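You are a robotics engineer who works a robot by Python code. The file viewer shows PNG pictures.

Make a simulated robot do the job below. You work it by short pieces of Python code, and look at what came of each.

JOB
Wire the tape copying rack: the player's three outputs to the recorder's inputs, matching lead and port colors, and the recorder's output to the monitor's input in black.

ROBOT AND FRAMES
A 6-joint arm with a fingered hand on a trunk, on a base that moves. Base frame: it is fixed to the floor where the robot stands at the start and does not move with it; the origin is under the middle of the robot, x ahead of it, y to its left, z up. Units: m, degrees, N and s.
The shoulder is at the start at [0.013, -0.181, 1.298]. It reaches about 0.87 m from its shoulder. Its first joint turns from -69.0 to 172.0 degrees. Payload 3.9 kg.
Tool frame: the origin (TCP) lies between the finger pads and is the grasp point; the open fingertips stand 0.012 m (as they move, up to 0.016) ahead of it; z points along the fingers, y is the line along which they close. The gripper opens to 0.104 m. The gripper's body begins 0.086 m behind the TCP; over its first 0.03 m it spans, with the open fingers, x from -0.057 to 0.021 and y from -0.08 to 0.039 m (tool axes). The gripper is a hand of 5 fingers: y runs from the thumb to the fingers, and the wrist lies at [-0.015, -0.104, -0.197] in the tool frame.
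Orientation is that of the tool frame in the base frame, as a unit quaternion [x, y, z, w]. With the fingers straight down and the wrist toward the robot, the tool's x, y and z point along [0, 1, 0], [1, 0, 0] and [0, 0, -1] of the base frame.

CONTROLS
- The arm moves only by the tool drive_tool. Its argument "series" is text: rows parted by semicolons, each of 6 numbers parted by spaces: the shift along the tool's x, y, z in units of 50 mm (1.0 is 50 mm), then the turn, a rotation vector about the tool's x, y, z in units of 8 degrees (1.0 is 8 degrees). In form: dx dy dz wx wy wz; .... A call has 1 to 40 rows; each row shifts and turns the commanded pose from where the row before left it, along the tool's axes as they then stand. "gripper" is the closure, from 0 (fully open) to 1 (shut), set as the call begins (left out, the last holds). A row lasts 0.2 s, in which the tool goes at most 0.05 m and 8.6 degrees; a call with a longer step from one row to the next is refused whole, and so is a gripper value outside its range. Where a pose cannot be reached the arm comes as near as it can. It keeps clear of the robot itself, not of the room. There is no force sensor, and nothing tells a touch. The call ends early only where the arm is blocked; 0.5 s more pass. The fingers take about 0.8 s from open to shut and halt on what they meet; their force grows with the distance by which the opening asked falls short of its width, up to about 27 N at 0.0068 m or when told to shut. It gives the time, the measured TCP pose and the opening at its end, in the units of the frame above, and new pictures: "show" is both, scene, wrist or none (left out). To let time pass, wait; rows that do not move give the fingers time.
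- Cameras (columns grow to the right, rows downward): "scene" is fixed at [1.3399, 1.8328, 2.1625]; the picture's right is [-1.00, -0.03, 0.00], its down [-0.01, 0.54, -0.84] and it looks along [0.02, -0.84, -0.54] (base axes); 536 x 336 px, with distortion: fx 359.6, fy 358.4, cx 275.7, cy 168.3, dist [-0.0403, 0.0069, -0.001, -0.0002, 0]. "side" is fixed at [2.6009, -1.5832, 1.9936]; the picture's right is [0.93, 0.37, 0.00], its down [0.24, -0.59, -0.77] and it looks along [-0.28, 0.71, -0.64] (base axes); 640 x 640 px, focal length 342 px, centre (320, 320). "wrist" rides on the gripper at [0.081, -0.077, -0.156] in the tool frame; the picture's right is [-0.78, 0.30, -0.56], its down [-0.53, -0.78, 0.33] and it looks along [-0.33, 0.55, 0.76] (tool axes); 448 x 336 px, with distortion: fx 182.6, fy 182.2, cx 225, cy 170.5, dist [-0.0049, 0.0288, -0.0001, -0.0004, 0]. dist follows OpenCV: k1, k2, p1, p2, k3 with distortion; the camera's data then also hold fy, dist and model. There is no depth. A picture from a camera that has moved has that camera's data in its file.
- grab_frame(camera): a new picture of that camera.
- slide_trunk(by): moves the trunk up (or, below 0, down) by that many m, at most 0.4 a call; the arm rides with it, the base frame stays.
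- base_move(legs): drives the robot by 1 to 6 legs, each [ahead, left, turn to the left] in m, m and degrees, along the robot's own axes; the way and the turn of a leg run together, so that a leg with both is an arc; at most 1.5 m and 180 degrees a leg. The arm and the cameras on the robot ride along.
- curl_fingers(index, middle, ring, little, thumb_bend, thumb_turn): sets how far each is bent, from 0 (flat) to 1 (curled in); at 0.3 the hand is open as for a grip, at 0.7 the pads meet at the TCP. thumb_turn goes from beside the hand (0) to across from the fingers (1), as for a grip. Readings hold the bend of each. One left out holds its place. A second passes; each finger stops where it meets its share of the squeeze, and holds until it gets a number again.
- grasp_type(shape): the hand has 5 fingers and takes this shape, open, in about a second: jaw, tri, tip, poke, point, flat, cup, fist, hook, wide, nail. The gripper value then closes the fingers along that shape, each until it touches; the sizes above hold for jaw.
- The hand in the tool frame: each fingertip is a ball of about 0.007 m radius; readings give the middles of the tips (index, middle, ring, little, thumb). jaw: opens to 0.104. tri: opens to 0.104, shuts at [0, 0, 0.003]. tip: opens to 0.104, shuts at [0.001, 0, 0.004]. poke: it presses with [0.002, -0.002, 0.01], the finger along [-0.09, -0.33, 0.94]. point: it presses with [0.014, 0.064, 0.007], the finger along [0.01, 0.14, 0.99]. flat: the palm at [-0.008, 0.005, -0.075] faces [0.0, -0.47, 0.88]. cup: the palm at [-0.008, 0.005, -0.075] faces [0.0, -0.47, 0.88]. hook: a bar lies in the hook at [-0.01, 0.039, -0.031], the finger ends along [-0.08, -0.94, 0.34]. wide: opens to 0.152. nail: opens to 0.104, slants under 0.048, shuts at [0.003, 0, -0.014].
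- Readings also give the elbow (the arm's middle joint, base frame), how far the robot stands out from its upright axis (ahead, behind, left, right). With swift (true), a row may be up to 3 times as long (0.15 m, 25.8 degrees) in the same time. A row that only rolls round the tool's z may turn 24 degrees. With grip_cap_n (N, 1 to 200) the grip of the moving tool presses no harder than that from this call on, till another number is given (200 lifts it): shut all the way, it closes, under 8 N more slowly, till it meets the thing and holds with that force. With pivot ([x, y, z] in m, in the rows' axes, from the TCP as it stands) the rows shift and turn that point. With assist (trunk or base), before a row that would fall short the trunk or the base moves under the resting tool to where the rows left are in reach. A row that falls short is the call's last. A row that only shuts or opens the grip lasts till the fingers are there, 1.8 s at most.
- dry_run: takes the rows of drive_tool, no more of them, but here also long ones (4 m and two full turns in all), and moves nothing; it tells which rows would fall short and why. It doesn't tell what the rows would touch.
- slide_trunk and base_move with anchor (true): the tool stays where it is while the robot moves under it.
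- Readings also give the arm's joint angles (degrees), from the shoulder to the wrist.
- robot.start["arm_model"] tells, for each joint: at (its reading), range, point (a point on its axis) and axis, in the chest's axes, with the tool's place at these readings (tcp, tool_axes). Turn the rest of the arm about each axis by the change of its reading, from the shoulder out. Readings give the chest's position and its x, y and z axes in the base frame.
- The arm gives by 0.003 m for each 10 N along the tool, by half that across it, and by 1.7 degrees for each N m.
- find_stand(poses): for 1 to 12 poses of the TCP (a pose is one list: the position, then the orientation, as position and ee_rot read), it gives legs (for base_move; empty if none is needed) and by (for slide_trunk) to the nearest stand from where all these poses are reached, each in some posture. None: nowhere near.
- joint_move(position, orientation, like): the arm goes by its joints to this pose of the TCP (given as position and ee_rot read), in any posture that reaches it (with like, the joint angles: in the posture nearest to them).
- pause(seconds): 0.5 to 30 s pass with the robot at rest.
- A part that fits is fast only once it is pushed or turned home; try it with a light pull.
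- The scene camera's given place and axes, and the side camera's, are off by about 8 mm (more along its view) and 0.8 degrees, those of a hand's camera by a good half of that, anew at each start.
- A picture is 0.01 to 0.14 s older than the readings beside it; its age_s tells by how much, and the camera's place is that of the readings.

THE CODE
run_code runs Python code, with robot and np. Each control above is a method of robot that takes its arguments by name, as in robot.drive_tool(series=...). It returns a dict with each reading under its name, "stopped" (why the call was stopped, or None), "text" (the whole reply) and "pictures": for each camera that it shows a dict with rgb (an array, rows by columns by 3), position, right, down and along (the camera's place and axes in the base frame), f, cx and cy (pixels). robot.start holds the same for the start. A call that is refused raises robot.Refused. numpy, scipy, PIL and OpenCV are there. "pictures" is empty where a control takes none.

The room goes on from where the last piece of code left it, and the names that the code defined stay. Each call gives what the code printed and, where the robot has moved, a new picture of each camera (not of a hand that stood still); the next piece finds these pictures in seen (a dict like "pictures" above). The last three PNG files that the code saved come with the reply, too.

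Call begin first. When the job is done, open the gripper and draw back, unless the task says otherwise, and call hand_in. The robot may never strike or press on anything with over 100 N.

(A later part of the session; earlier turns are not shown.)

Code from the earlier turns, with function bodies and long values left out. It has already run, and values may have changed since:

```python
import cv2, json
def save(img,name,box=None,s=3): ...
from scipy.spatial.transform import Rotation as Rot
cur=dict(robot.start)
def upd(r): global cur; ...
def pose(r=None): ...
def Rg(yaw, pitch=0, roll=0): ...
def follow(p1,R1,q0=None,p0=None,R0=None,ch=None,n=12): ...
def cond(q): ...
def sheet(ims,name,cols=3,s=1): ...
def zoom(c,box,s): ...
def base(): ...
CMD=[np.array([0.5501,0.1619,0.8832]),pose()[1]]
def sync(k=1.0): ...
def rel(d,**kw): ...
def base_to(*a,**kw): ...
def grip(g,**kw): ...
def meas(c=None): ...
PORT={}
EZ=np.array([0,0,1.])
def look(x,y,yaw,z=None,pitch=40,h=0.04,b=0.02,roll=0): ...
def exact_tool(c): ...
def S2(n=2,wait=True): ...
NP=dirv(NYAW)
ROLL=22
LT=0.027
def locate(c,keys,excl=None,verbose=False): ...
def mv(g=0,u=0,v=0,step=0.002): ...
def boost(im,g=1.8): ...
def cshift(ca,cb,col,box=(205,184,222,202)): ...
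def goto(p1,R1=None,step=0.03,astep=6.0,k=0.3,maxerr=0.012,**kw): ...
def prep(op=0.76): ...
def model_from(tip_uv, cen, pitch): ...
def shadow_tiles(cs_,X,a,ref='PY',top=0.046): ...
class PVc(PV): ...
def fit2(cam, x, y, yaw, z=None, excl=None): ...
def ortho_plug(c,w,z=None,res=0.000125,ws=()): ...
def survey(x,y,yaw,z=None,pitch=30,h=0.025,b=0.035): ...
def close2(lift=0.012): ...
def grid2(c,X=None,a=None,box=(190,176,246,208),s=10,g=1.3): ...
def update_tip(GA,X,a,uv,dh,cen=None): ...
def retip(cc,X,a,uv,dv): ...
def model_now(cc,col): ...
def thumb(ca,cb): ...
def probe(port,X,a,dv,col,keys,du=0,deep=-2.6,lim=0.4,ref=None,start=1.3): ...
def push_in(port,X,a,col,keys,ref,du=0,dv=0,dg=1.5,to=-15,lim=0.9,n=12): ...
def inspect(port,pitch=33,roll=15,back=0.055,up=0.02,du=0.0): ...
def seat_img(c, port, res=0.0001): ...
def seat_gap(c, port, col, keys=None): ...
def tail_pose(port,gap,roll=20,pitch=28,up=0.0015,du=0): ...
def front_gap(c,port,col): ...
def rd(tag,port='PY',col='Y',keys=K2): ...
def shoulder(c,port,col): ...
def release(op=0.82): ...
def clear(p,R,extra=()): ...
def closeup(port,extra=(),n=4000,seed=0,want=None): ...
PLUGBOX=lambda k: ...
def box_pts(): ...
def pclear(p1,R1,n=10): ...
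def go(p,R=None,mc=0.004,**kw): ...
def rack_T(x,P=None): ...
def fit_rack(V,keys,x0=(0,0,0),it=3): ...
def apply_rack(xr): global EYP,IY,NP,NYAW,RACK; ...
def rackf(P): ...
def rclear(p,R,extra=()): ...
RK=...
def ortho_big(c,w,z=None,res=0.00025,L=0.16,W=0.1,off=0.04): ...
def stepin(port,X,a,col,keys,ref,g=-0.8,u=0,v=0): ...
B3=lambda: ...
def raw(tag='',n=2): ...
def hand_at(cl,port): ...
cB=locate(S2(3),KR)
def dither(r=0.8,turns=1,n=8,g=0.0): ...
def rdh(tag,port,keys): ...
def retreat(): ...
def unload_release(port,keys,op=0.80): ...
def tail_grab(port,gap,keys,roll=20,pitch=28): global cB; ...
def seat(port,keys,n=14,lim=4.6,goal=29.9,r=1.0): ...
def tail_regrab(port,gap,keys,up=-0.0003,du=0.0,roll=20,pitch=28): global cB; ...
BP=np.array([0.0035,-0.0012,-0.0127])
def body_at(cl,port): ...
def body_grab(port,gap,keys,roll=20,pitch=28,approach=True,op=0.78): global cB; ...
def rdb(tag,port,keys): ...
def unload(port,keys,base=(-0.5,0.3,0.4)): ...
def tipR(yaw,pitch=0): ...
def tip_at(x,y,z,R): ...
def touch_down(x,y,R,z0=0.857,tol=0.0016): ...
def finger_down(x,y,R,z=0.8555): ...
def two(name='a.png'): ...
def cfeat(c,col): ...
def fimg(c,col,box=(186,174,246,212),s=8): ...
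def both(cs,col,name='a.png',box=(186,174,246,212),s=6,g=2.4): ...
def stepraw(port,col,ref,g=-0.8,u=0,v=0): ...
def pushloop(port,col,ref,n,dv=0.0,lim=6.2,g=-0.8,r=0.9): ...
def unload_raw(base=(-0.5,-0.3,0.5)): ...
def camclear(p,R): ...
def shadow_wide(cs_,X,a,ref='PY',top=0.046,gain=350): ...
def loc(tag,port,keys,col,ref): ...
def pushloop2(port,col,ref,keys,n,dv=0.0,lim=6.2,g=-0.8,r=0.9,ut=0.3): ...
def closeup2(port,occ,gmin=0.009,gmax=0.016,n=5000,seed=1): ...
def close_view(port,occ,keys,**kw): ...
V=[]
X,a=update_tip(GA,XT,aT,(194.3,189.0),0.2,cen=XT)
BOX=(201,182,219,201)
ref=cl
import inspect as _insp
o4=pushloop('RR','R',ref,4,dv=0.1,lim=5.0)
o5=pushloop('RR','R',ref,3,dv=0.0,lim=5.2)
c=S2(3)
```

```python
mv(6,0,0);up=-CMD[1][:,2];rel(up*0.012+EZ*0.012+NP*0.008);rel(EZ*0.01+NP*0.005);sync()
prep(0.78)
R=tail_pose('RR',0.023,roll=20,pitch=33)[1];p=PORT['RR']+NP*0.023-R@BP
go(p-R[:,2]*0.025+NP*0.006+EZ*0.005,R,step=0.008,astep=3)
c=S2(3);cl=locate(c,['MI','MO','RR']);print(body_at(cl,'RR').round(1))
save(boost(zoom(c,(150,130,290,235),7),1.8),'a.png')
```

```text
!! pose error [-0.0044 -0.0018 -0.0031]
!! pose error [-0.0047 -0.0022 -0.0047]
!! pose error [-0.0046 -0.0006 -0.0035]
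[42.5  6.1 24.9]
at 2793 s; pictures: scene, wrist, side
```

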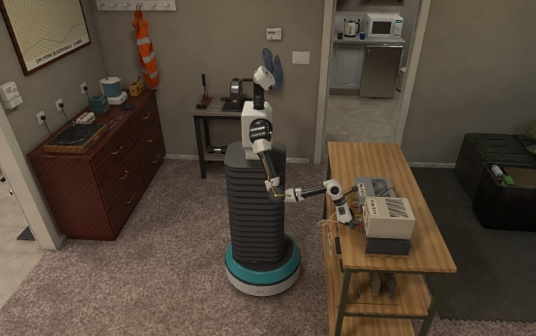

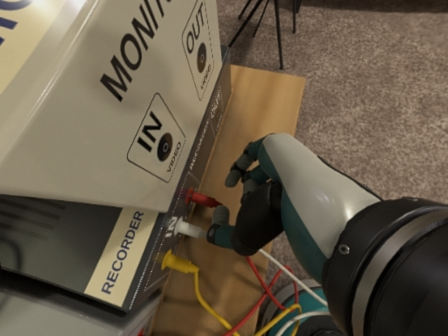

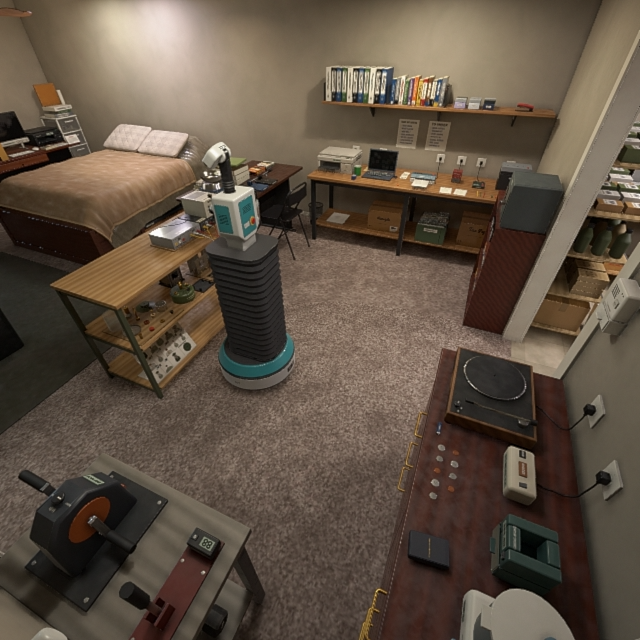

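```python
keys=['MI','MO','RR']
c1,c2=body_grab('RR',0.023,keys,roll=20,pitch=33,approach=False)
both([c1,c2],'R',box=(176,170,246,212),s=7)
```

```text
clear 0.015
[22.64  0.72  0.16] [ 0.1 -0.3 -0.1]
[23.04 -0.18 -0.86] [-0.   0.1  0.9]
[23.45 -0.26  0.23] [-0.5  0.3  0.4]
[23.74 -0.15  0.37] [-0.7  0.2  0.2] 0.0065 [0.0038, 0.0078, -0.0143] [0.0031, -0.014, -0.0149]
at 2802 s; pictures: scene, wrist, side, a.png
```

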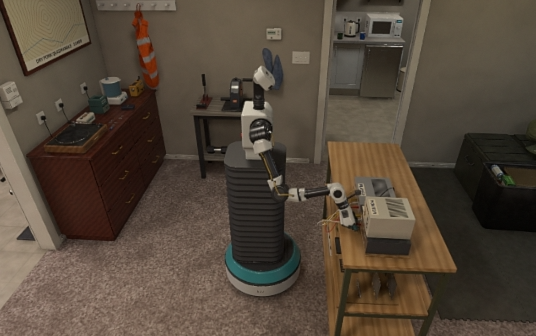

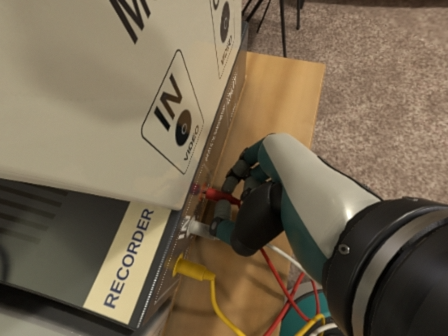

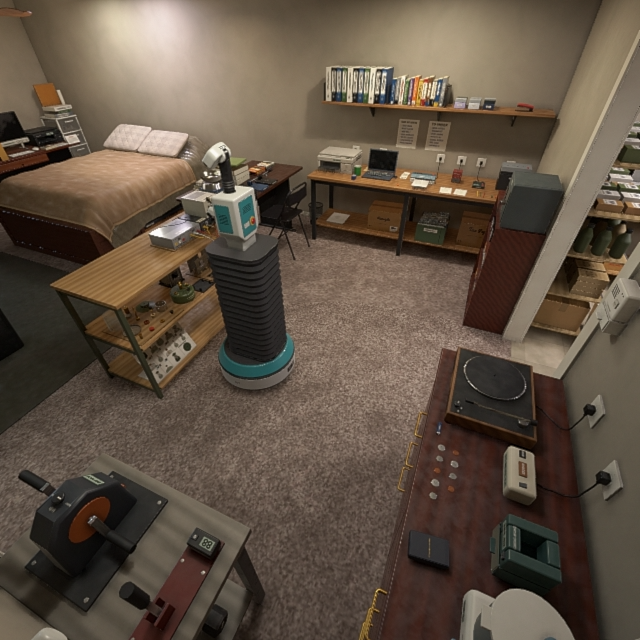

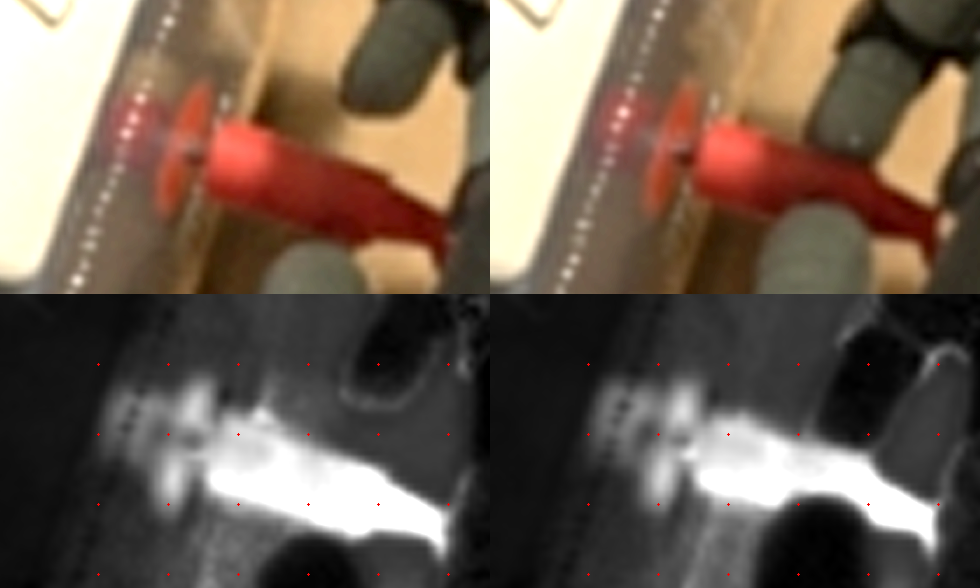

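```python
grip(1.0,grip_cap_n=12);upd(robot.pause(seconds=0.4));rdb('12',"RR",keys)
grip(1.0,grip_cap_n=22);upd(robot.pause(seconds=0.5));c,h,d=rdb('22',"RR",keys)
O=[c]
for i in range(5):
    mv(0,0,0.15);dither(0.9,2,8,-0.8)
    try: c,h,d=rdb(i,'RR',keys)
    except Exception as e: print('locate failed');break
    O.append(c)
    if d[0]<-5:break
print(camclear(*meas()))
both([O[0],O[-1]],'R',box=(176,170,246,212),s=7)
```

```text
Traceback (most recent call last):
  File "code231", line 1, in <module>
    grip(1.0,grip_cap_n=12);upd(robot.pause(seconds=0.4));rdb('12',"RR",keys)
                                ~~~~~~~~~~~^^^^^^^^^^^^^
Refused: 0.4 is not a number from 0.5 to 30
at 2803 s; pictures: scene, wrist, side
```

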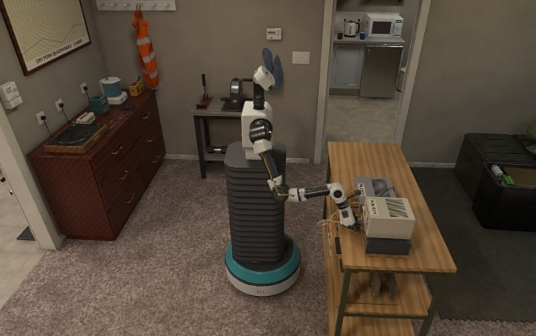

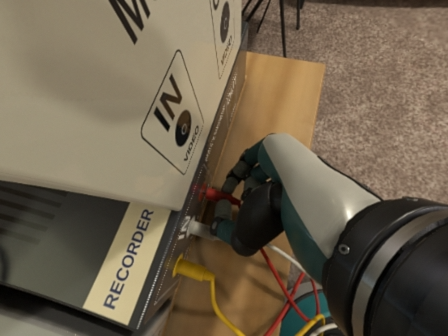

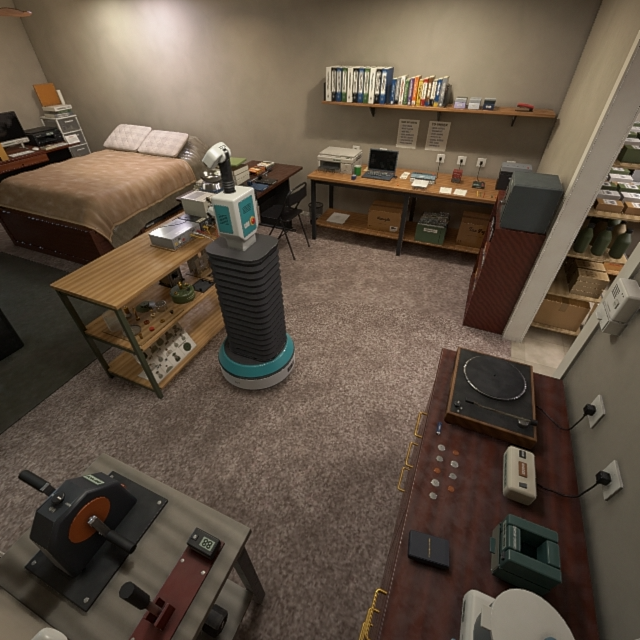

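```python
rdb('12',"RR",keys)
grip(1.0,grip_cap_n=22);upd(robot.pause(seconds=0.5));c,h,d=rdb('22',"RR",keys)
O=[c]
for i in range(5):
    mv(0,0,0.15);dither(0.9,2,8,-0.8)
    try: c,h,d=rdb(i,'RR',keys)
    except Exception as e: print('locate failed');break
    O.append(c)
    if d[0]<-5:break
print(camclear(*meas()))
both([O[0],O[-1]],'R',box=(176,170,246,212),s=7)
```

```text
12 hand [25.31  1.37 -0.85] cmd-hand [-2.4 -1.3  1.5] 0.004 thumb [ 0.1  -0.55] tips [8.7 2.6]
22 hand [23.18 -0.05  0.31] cmd-hand [-0.2  0.1  0.3] 0.0032 thumb [0.2  0.25] tips [4.  2.6]
0 hand [23.43  0.25 -0.15] cmd-hand [-1.2 -0.2  0.9] 0.0026 thumb [0.15 0.25] tips [4.  2.7]
1 hand [23.14  0.35 -0.06] cmd-hand [-1.8 -0.3  1. ] 0.0027 thumb [0.2 0.5] tips [4.  2.7]
2 hand [22.69  0.11 -0.12] cmd-hand [-2.1 -0.1  1.2] 0.0031 thumb [0.2  0.65] tips [4.  2.7]
3 hand [22.51  0.49 -0.36] cmd-hand [-2.7 -0.5  1.6] 0.0032 thumb [0.2  0.65] tips [4.  2.7]
4 hand [22.45  0.32 -0.31] cmd-hand [-3.5 -0.3  1.7] 0.0036 thumb [0.25 0.7 ] tips [4.  2.7]
(np.float64(0.03823740150470445), array([0.0402, 0.1982, 1.0822]))
at 2827 s; pictures: scene, wrist, side, a.png
```

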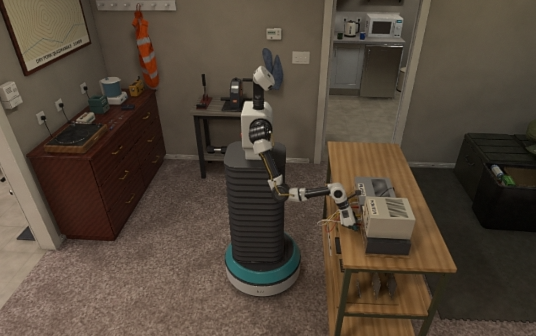

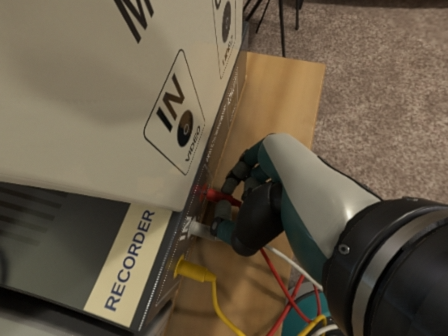

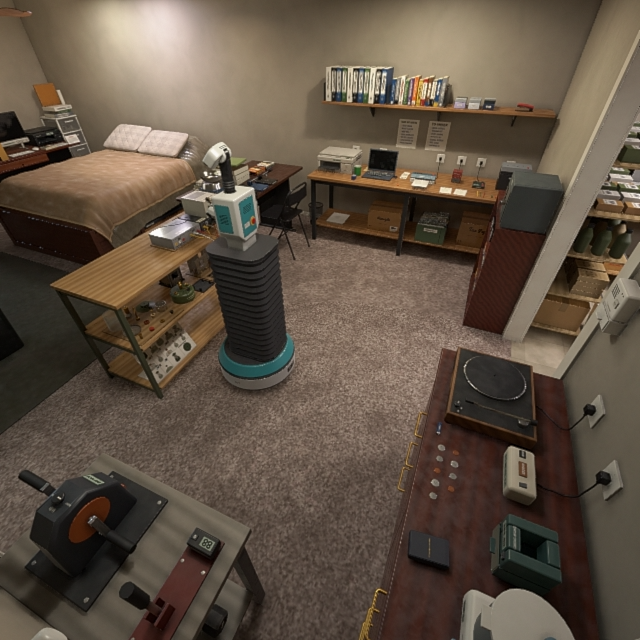

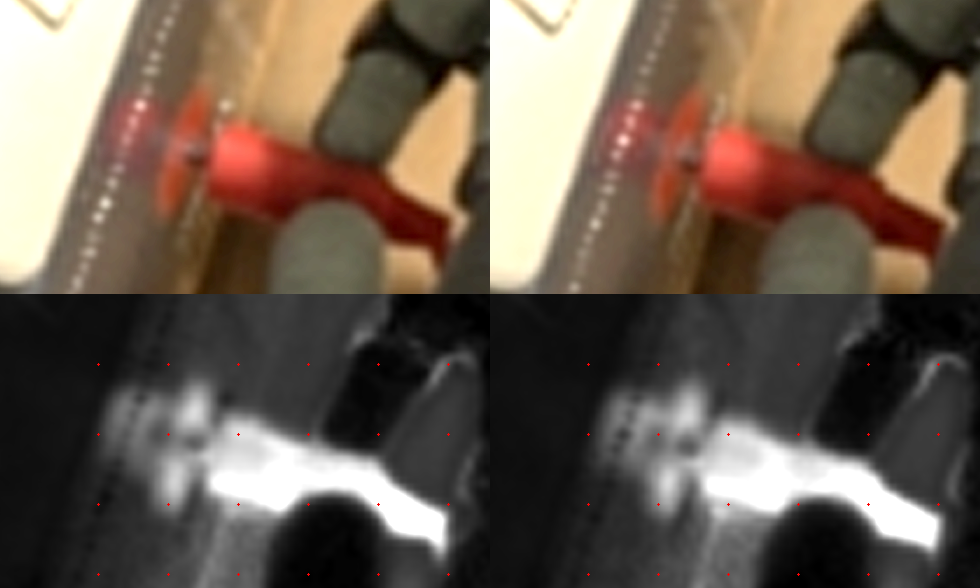

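```python
def rdb2(tag,port,keys):
    c=S2(3);hr=body_at(c,port);dr=(CMD[0]-exact_tool(c)[0])@B3()*1e3
    try:
        cl=locate(c,keys);h=body_at(cl,port)
    except Exception: cl=c;h=hr*np.nan
    print(tag,'hand',h.round(2),'raw',hr.round(2),'cmd-raw',dr.round(1),cur['gripper_width'],'thumb',thumb(cB,cl).round(2),'plug',cshift(cB,cl,COL,BOX).round(2));return cl,h,dr
COL='R'
c,h,d=rdb2('now','RR',keys);O=[c]
for i in range(3):
    dither(1.0,2,8,-0.8)
    c,h,d=rdb2(i,'RR',keys);O.append(c)
    if d[0]<-5.5 or h[0]<19.8:break
both([O[0],O[-1]],'R',box=(176,170,246,212),s=7)
```

```text
now hand [22.41  0.44 -0.46] raw [22.22  0.11 -0.51] cmd-raw [-3.3 -0.1  1.9] 0.0036 thumb [0.25 0.75] plug [ 0.89 -0.73]
0 hand [22.26  0.67 -0.63] raw [21.3   0.29 -0.86] cmd-raw [-3.1 -0.2  2.2] 0.0036 thumb [0.2  0.75] plug [ 0.95 -0.76]
1 hand [21.61  0.72 -0.56] raw [20.95  0.53 -1.3 ] cmd-raw [-3.6 -0.5  2.7] 0.0035 thumb [0.35 0.75] plug [ 1.23 -0.84]
2 hand [21.23  0.71 -0.6 ] raw [20.89  0.28 -0.85] cmd-raw [-4.3 -0.3  2.2] 0.0039 thumb [0.4  0.85] plug [ 1.43 -0.78]
at 2839 s; pictures: scene, wrist, side, a.png
```

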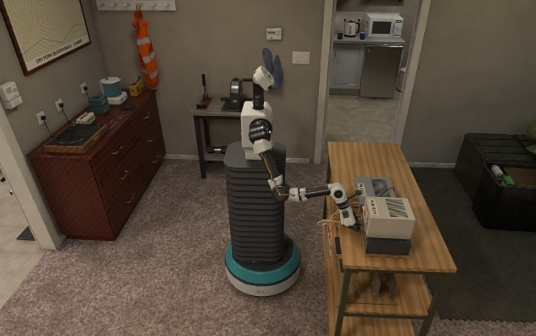

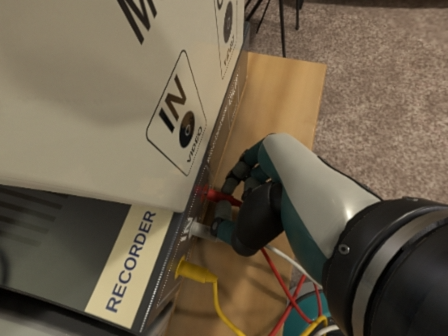

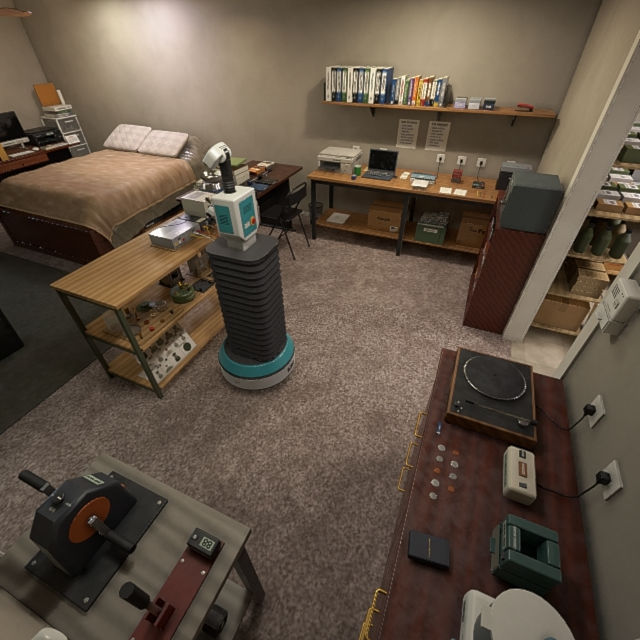

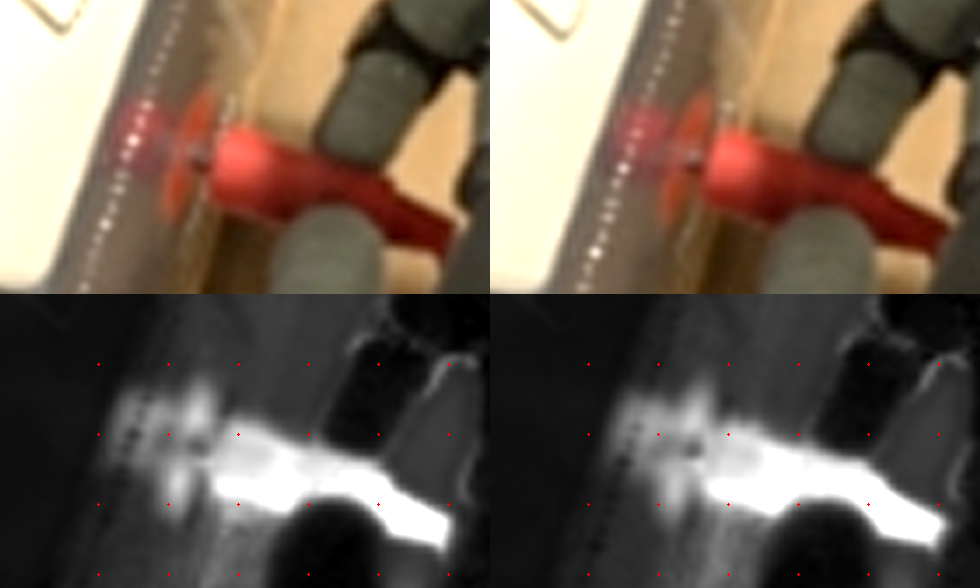

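```python
O=[c]
for i in range(2):
    dither(1.2,2,8,-0.7)
    c,h,d=rdb2(i,'RR',keys);O.append(c)
    if d[0]<-5.8 or h[0]<19.3:break
both([O[0],O[-1]],'R',box=(176,170,246,212),s=7)
```

```text
0 hand [20.54  0.79 -0.48] raw [19.72  0.37 -0.32] cmd-raw [-3.9 -0.3  1.7] 0.004 thumb [0.55 0.8 ] plug [ 1.33 -0.81]
1 hand [19.83  0.62 -0.44] raw [19.08  0.58 -0.79] cmd-raw [-3.9 -0.6  2.2] 0.004 thumb [0.5  0.75] plug [ 1.16 -0.76]
at 2847 s; pictures: scene, wrist, side, a.png
```

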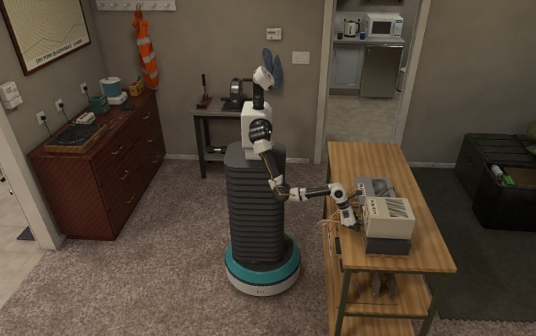

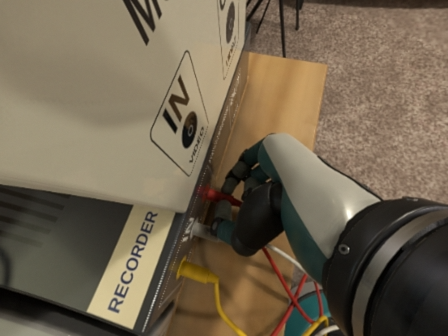

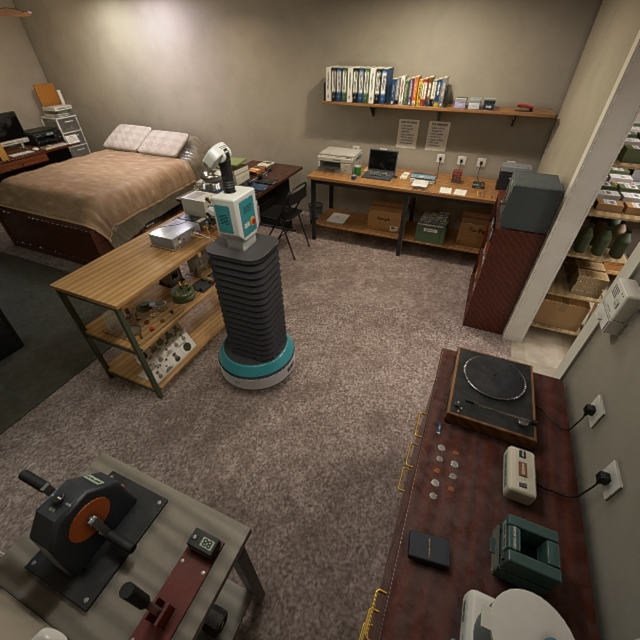

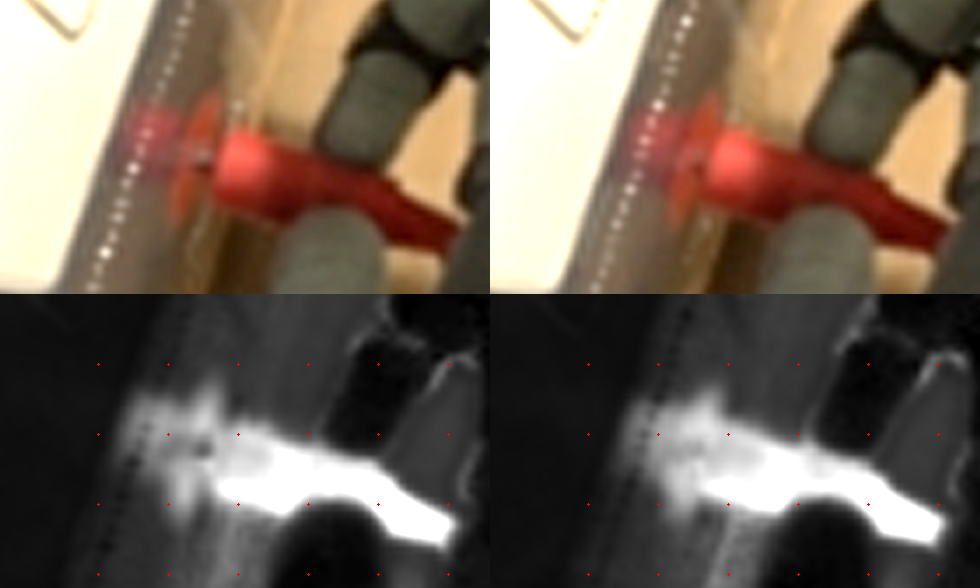

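```python
O=[c];hp=h[0]
for i in range(3):
    dither(1.2,2,8,-0.6)
    c,h,d=rdb2(i,'RR',keys);O.append(c)
    if d[0]<-4.8 or hp-h[0]<0.2:break
    hp=h[0]
both([O[0],O[-1]],'R',box=(176,170,246,212),s=7)
```

```text
0 hand [17.88 -0.   -0.01] raw [16.25  0.05 -0.66] cmd-raw [-1.7 -0.   2. ] 0.0042 thumb [-0.05  0.55] plug [-1.46 -0.17]
1 hand [17.92  0.09  0.11] raw [16.09  0.22 -0.66] cmd-raw [-2.1 -0.2  2. ] 0.0039 thumb [0.2 0.6] plug [-1.28 -0.27]
at 2855 s; pictures: scene, wrist, side, a.png
```

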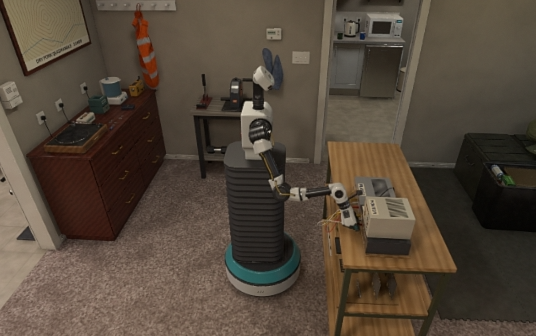

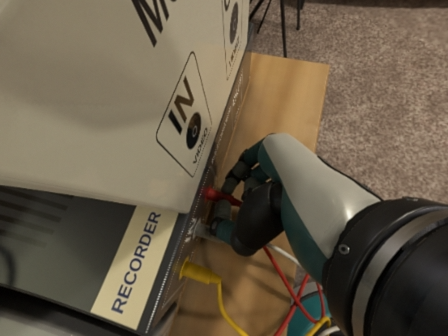

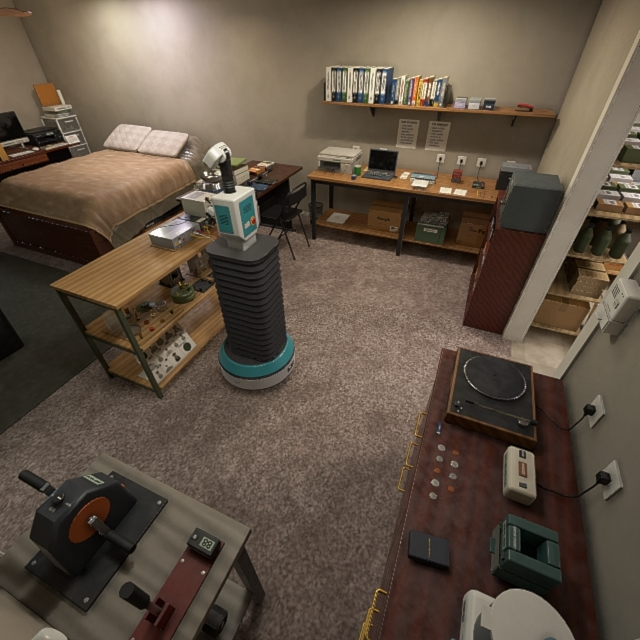

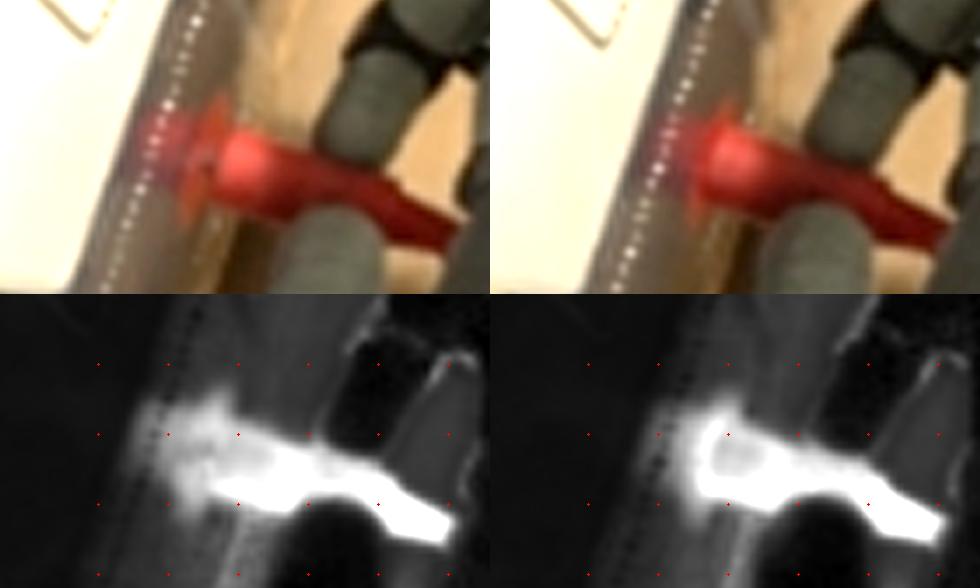

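```python
dither(0.8,2,8,-0.7);c,h,d=rdb2('last','RR',keys)
unload_raw(); release(0.80); upd(robot.pause(seconds=0.5)); print((meas()[0]-CMD[0]).round(4))
mv(5,0,0);retreat(); sync(); prep(0.8)
cl,ims=close_view('RR',['PY','PW','PR','RY','RW','RR'],['MI','MO'])
sheet(ims,'a.png',1)
```

```text
last hand [17.83  0.01  0.14] raw [16.04  0.17 -0.65] cmd-raw [-2.7 -0.1  2. ] 0.0039 thumb [0.2 0.6] plug [-1.17 -0.29]
[-0.0022 -0.0016 -0.0005]
!! pose error [-0.0034 -0.0023 -0.0037]
0.089 [ 92. 232.] 0.022
at 2874 s; pictures: scene, wrist, side, a.png
```

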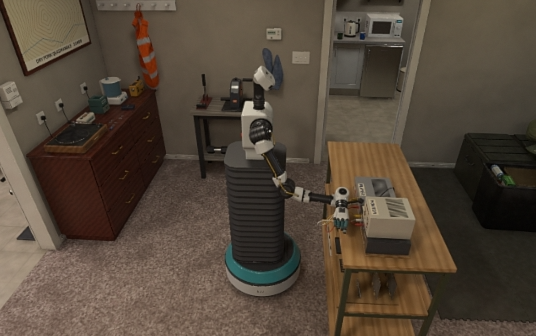

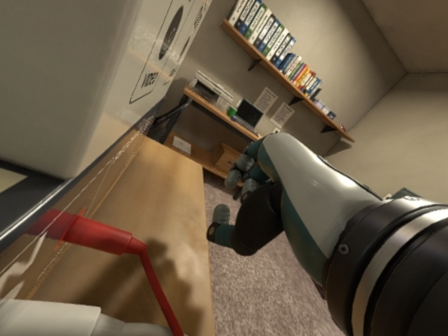

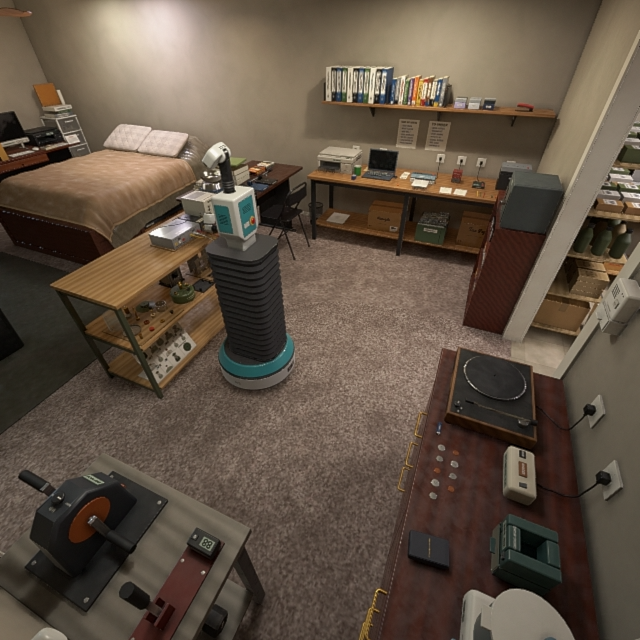

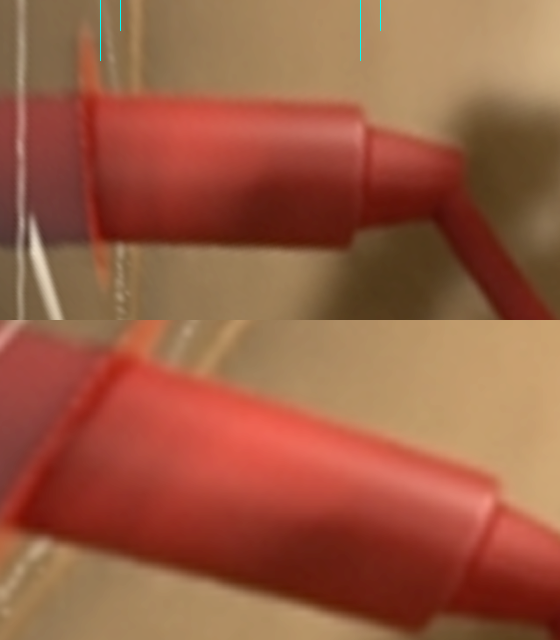

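```python
go(CMD[0]+[0.02,0,0.04],CMD[1],step=0.008)
```

```text
at 2876 s; pictures: scene, wrist, side
```

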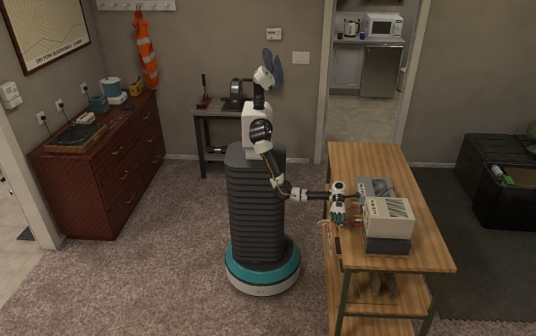

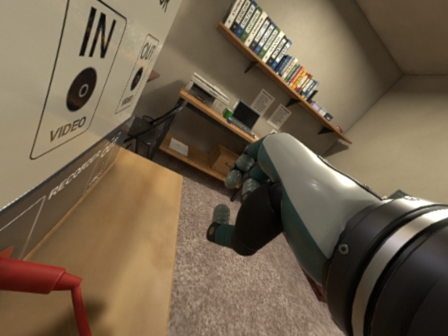

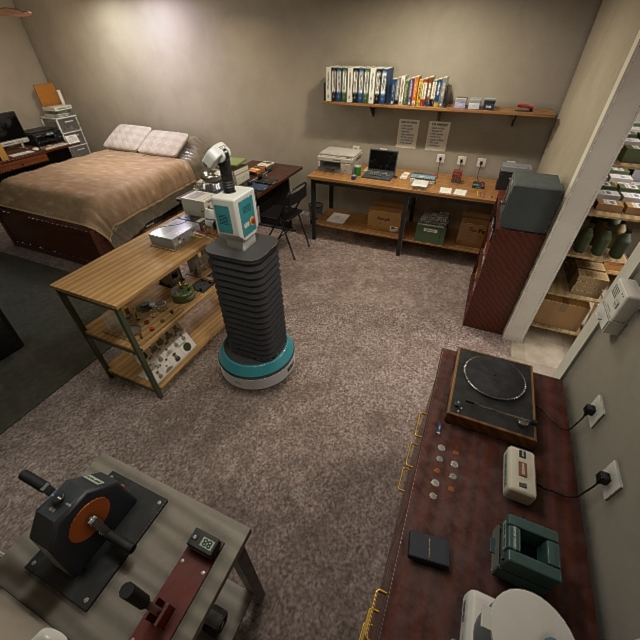

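```python
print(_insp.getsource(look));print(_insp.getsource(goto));print(RK);print(base(),pose()[0],cur['arm_joint_angles'] if 'arm_joint_angles' in cur else [k for k in cur])
go(CMD[0]+[0.03,-0.05,0.10],CMD[1],step=0.015)
go(np.array([0.99,0.27,1.10]),Rg(215,15,0),step=0.02,astep=4)
V=[S2(3)]
```

```text
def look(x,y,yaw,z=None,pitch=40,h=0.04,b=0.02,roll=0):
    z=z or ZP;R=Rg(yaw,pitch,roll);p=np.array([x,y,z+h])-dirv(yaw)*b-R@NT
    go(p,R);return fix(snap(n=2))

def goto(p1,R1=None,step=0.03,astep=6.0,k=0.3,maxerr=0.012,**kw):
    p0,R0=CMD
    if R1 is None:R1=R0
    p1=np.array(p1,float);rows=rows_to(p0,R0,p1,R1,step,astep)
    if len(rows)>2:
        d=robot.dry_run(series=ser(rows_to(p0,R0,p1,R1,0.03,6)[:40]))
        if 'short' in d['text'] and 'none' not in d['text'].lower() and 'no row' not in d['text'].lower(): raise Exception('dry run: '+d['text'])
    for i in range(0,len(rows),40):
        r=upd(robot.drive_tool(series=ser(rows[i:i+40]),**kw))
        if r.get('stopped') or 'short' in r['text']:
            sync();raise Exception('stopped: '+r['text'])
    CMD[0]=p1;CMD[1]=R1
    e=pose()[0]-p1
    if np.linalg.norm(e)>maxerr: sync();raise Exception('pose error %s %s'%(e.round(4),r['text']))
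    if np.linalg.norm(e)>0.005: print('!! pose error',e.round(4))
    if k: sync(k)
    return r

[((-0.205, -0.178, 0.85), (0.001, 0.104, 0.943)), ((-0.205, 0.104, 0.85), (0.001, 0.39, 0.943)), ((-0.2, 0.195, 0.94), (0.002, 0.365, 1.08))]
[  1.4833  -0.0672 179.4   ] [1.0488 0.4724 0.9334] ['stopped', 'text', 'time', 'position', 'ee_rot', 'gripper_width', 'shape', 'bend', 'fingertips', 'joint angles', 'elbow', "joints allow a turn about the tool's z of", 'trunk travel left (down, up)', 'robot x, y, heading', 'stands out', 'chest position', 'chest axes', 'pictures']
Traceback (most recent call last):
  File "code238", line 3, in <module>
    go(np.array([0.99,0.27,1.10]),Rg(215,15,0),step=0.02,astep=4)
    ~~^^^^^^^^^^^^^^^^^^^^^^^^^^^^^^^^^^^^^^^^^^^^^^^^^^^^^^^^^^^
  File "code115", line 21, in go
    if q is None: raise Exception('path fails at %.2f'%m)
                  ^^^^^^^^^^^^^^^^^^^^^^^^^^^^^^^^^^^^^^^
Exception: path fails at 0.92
at 2878 s; pictures: scene, wrist, side
```

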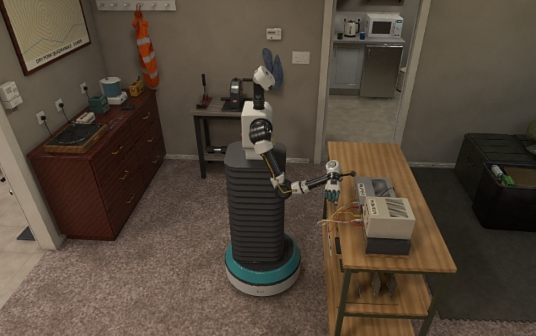

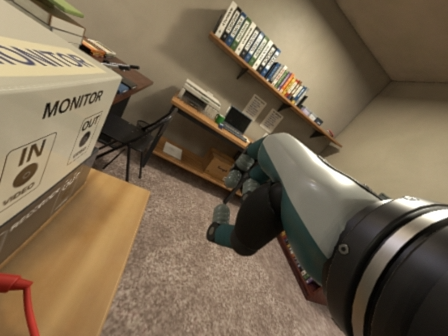

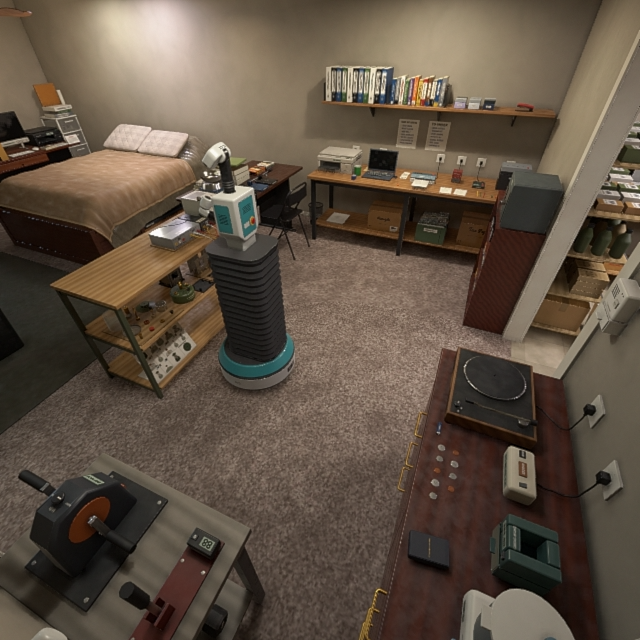

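```python
go(np.array([1.04,0.39,1.13]),Rg(185,30,10),step=0.02,astep=4)
base_to(1.45,-0.27,180);print(base(),pose()[0])
go(np.array([0.90,0.19,1.08]),Rg(190,25,5),step=0.02,astep=4)
V=[S2(3)]
save(V[0]['rgb'],'a.png',s=2)
```

```text
Traceback (most recent call last):
  File "code239", line 1, in <module>
    go(np.array([1.04,0.39,1.13]),Rg(185,30,10),step=0.02,astep=4)
    ~~^^^^^^^^^^^^^^^^^^^^^^^^^^^^^^^^^^^^^^^^^^^^^^^^^^^^^^^^^^^^
  File "code115", line 21, in go
    if q is None: raise Exception('path fails at %.2f'%m)
                  ^^^^^^^^^^^^^^^^^^^^^^^^^^^^^^^^^^^^^^^
Exception: path fails at 0.50
at 2878 s; pictures: none, as the robot has not moved
```

```python
print(cur['joint angles']); print([ (j['range']) for j in robot.start['arm_model']['joints']] if 'joints' in robot.start['arm_model'] else robot.start['arm_model'])
print(CMD[0],Rot.from_matrix(Rg(0).T@CMD[1]).as_euler('ZXY',degrees=True))
for p,R in [(np.array([1.04,0.39,1.03]),Rg(180,30,10)),(np.array([1.02,0.39,1.05]),Rg(178,30,22)),(np.array([1.0,0.39,1.08]),Rg(178,30,22)),(np.array([1.04,0.39,1.13]),Rg(178,30,22)),(np.array([1.04,0.42,1.1]),Rg(178,40,0))]:
    q,m=follow(p,R);print(None if q is None else q.round(),m,pclear(p,R))
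```

```text
[20.2, 15.6, 0.0, 95.9, -59.2, -104.0, 72.2]
{'at': [34.42, 69.97, 0.0, 120.14, 70.92, -97.21, 28.24], 'range': [[-66.0, 170.0], [-23.0, 147.0], [0.0, 0.0], [2.0, 144.0], [-164.0, 164.0], [-115.0, 115.0], [-172.0, 172.0]], 'point': [[0.0395, -0.1066, -0.0075], [0.0395, -0.1763, -0.0072], [0.0588, -0.2697, -0.0349], [0.1283, -0.4875, -0.0826], [0.2054, -0.4658, -0.0203], [0.3555, -0.4223, 0.1275], [0.389, -0.4226, 0.0839]], 'axis': [[0.0, -1.0, 0.0039], [-0.8246, -0.0022, -0.5657], [0.0, 0.0, 0.0], [-0.5315, -0.3395, 0.7761], [0.6159, 0.4741, 0.6292], [0.3759, -0.8787, 0.2942], [0.6096, -0.0046, -0.7927]], 'slides': [False, False, False, False, False, False, False], 'tcp': [0.4618, -0.4085, -0.0688], 'tool_axes': [[-0.001, 1.0, -0.0065], [1.0, 0.0011, 0.0097], [0.0097, -0.0065, -0.9999]]}
[1.0785 0.4227 1.034 ] [-170.3542  -34.0143    4.5792]
[   7.   51.    0.  122.   20. -102.  117.] 2.3296782549551835 0.10503961257890407
None 0.5 0.08677240957822492
None 0.5 0.06927104078772477
None 0.3333333333333333 0.1135101235560324
None 1.0 0.11253984290018973
at 2878 s; pictures: none, as the robot has not moved
```

```python
base_to(1.47,-0.27,180);print(base(),pose()[0])
def tryp(L):
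    for p,R in L:
        q,m=follow(np.array(p),R);print(np.round(p,3),None if q is None else (q.round(),round(cond(q),3)),round(m,2),round(pclear(np.array(p),R),3))
tryp([((0.92,0.19,1.05),Rg(180,30,10)),((0.90,0.19,1.08),Rg(190,25,5)),((0.88,0.19,1.05),Rg(190,20,0)),((0.85,0.19,1.05),Rg(200,15,0))])
```

```text
base [1.4697, -0.2694, -180.0] tcp [1.0606, 0.2137, 1.0355]
[   1.4697   -0.2693 -180.    ] [1.0613 0.2134 1.0343]
[0.92 0.19 1.05] (array([  34.,   28.,    0.,   96.,   -1., -101.,   93.]), np.float64(0.103)) 8.04 0.108
[0.9  0.19 1.08] (array([  42.,   26.,    0.,   90.,   -3., -101.,   77.]), np.float64(0.109)) 9.6 0.128
[0.88 0.19 1.05] (array([ 44.,  20.,   0.,  81., -13., -95.,  72.]), np.float64(0.119)) 10.72 0.104
[0.85 0.19 1.05] (array([ 50.,  19.,   0.,  70., -12., -90.,  61.]), np.float64(0.108)) 11.17 0.101
at 2880 s; pictures: scene, wrist, side
```

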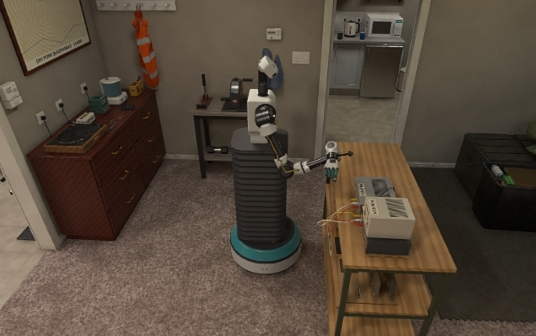

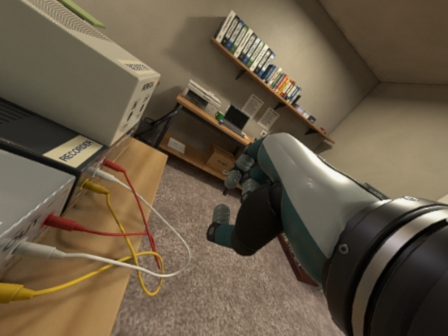

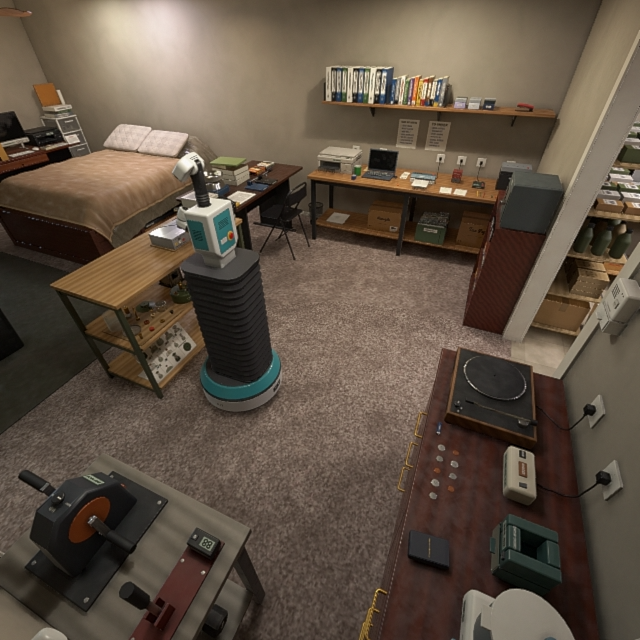

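```python
go(np.array((0.92,0.19,1.05)),Rg(180,30,10),step=0.02,astep=4);V=[S2(3)]
go(np.array((0.85,0.19,1.05)),Rg(200,15,0),step=0.02,astep=4);V.append(S2(3))
tryp([((0.80,0.17,1.05),Rg(200,10,10)),((0.78,0.17,1.05),Rg(200,15,15))])
sheet([cv2.resize(boost(v['rgb'],1.3),None,fx=2,fy=2,interpolation=cv2.INTER_CUBIC) for v in V],'a.png',1)
```

```text
[0.8  0.17 1.05] (array([ 72.,  15.,   0.,  33., -13., -83.,  60.]), np.float64(0.046)) 25.87 0.108
[0.78 0.17 1.05] None 1.0 0.106
at 2887 s; pictures: scene, wrist, side, a.png
```

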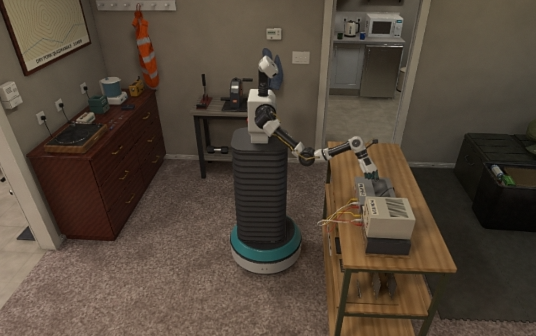

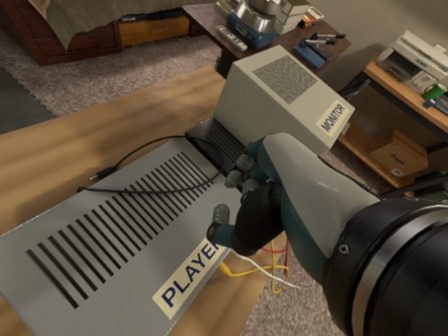

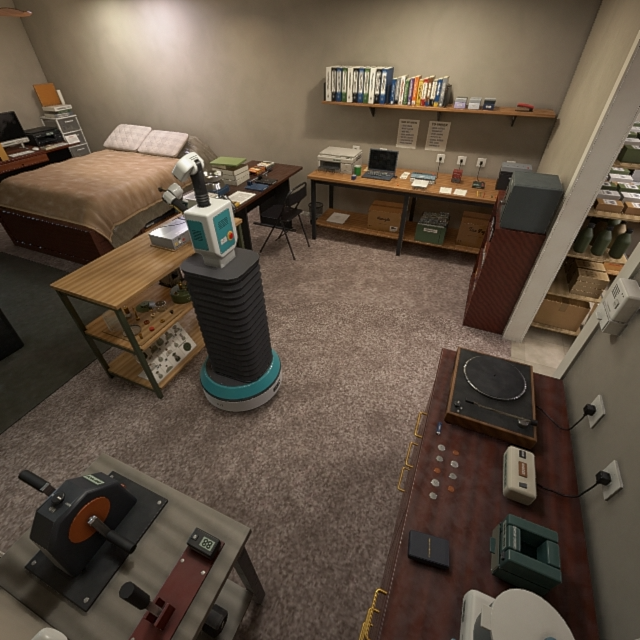

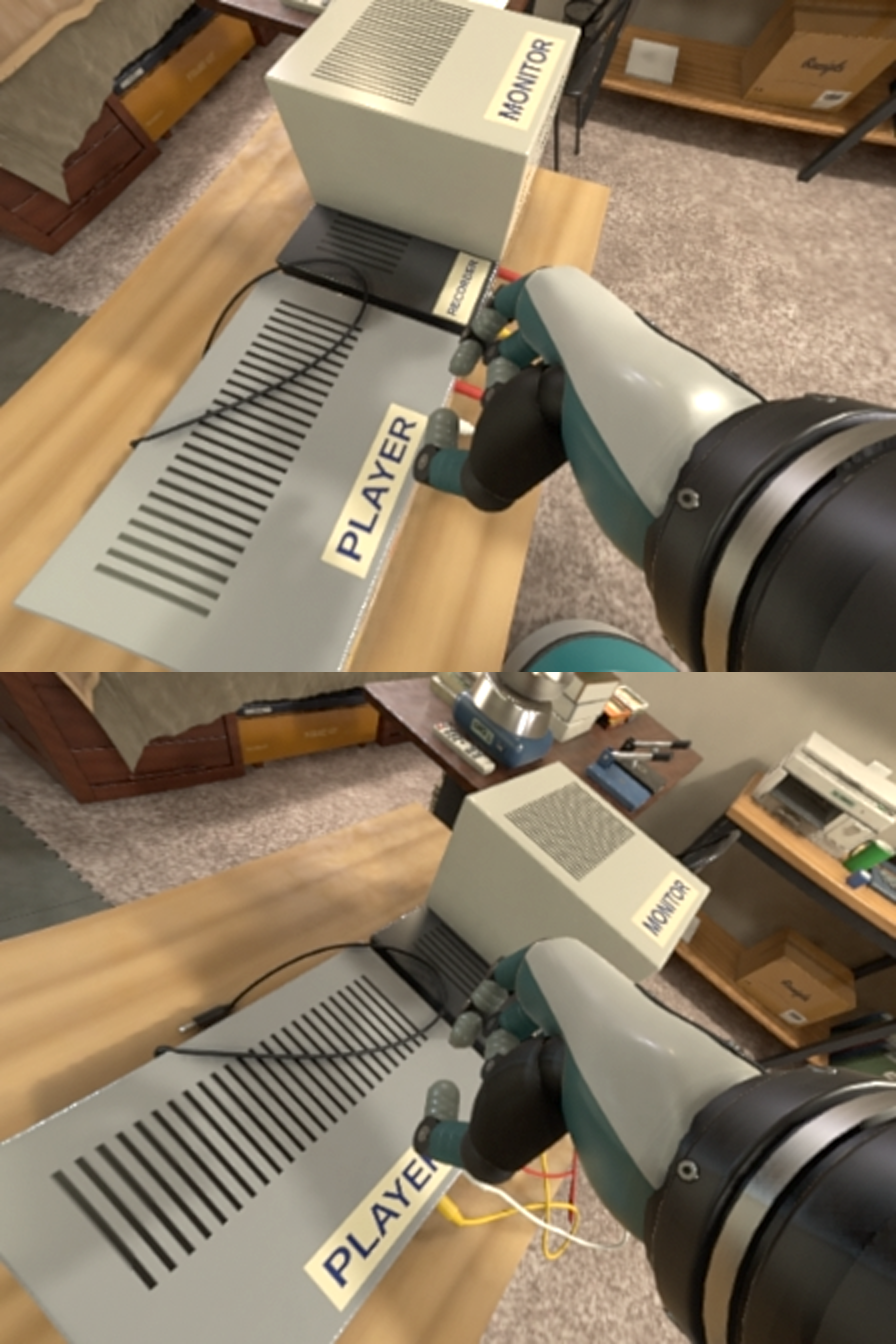

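```python
go(np.array((0.90,0.19,1.06)),Rg(195,20,5),step=0.02,astep=4)
base_to(1.38,-0.22,180);print(base(),pose()[0])
tryp([((0.80,0.26,1.02),Rg(200,10,10)),((0.78,0.25,1.01),Rg(220,15,0)),((0.76,0.25,1.01),Rg(190,15,15)),((0.82,0.25,1.0),Rg(180,30,20)),((0.78,0.20,1.0),Rg(230,10,-20))])
```

```text
base [1.3815, -0.2203, -180.0] tcp [0.8117, 0.2413, 1.0594]
[   1.3816   -0.2203 -180.    ] [0.8112 0.2416 1.059 ]
[0.8  0.26 1.02] (array([ 49.,  25.,   0.,  70.,  -0., -97.,  58.]), np.float64(0.096)) 15.57 0.039
[0.78 0.25 1.01] (array([ 40.,  28.,   0.,  79.,   9., -83.,  46.]), np.float64(0.109)) 16.93 0.043
[0.76 0.25 1.01] (array([ 56.,  22.,   0.,  56.,  -2., -91.,  71.]), np.float64(0.08)) 15.85 0.048
[0.82 0.25 1.  ] (array([ 32.,  32.,   0.,  89.,  12., -95.,  99.]), np.float64(0.102)) 15.61 0.039
[0.78 0.2  1.  ] (array([ 27.,  20.,   0.,  93.,  -8., -67.,  41.]), np.float64(0.131)) 17.78 0.049
at 2892 s; pictures: scene, wrist, side
```

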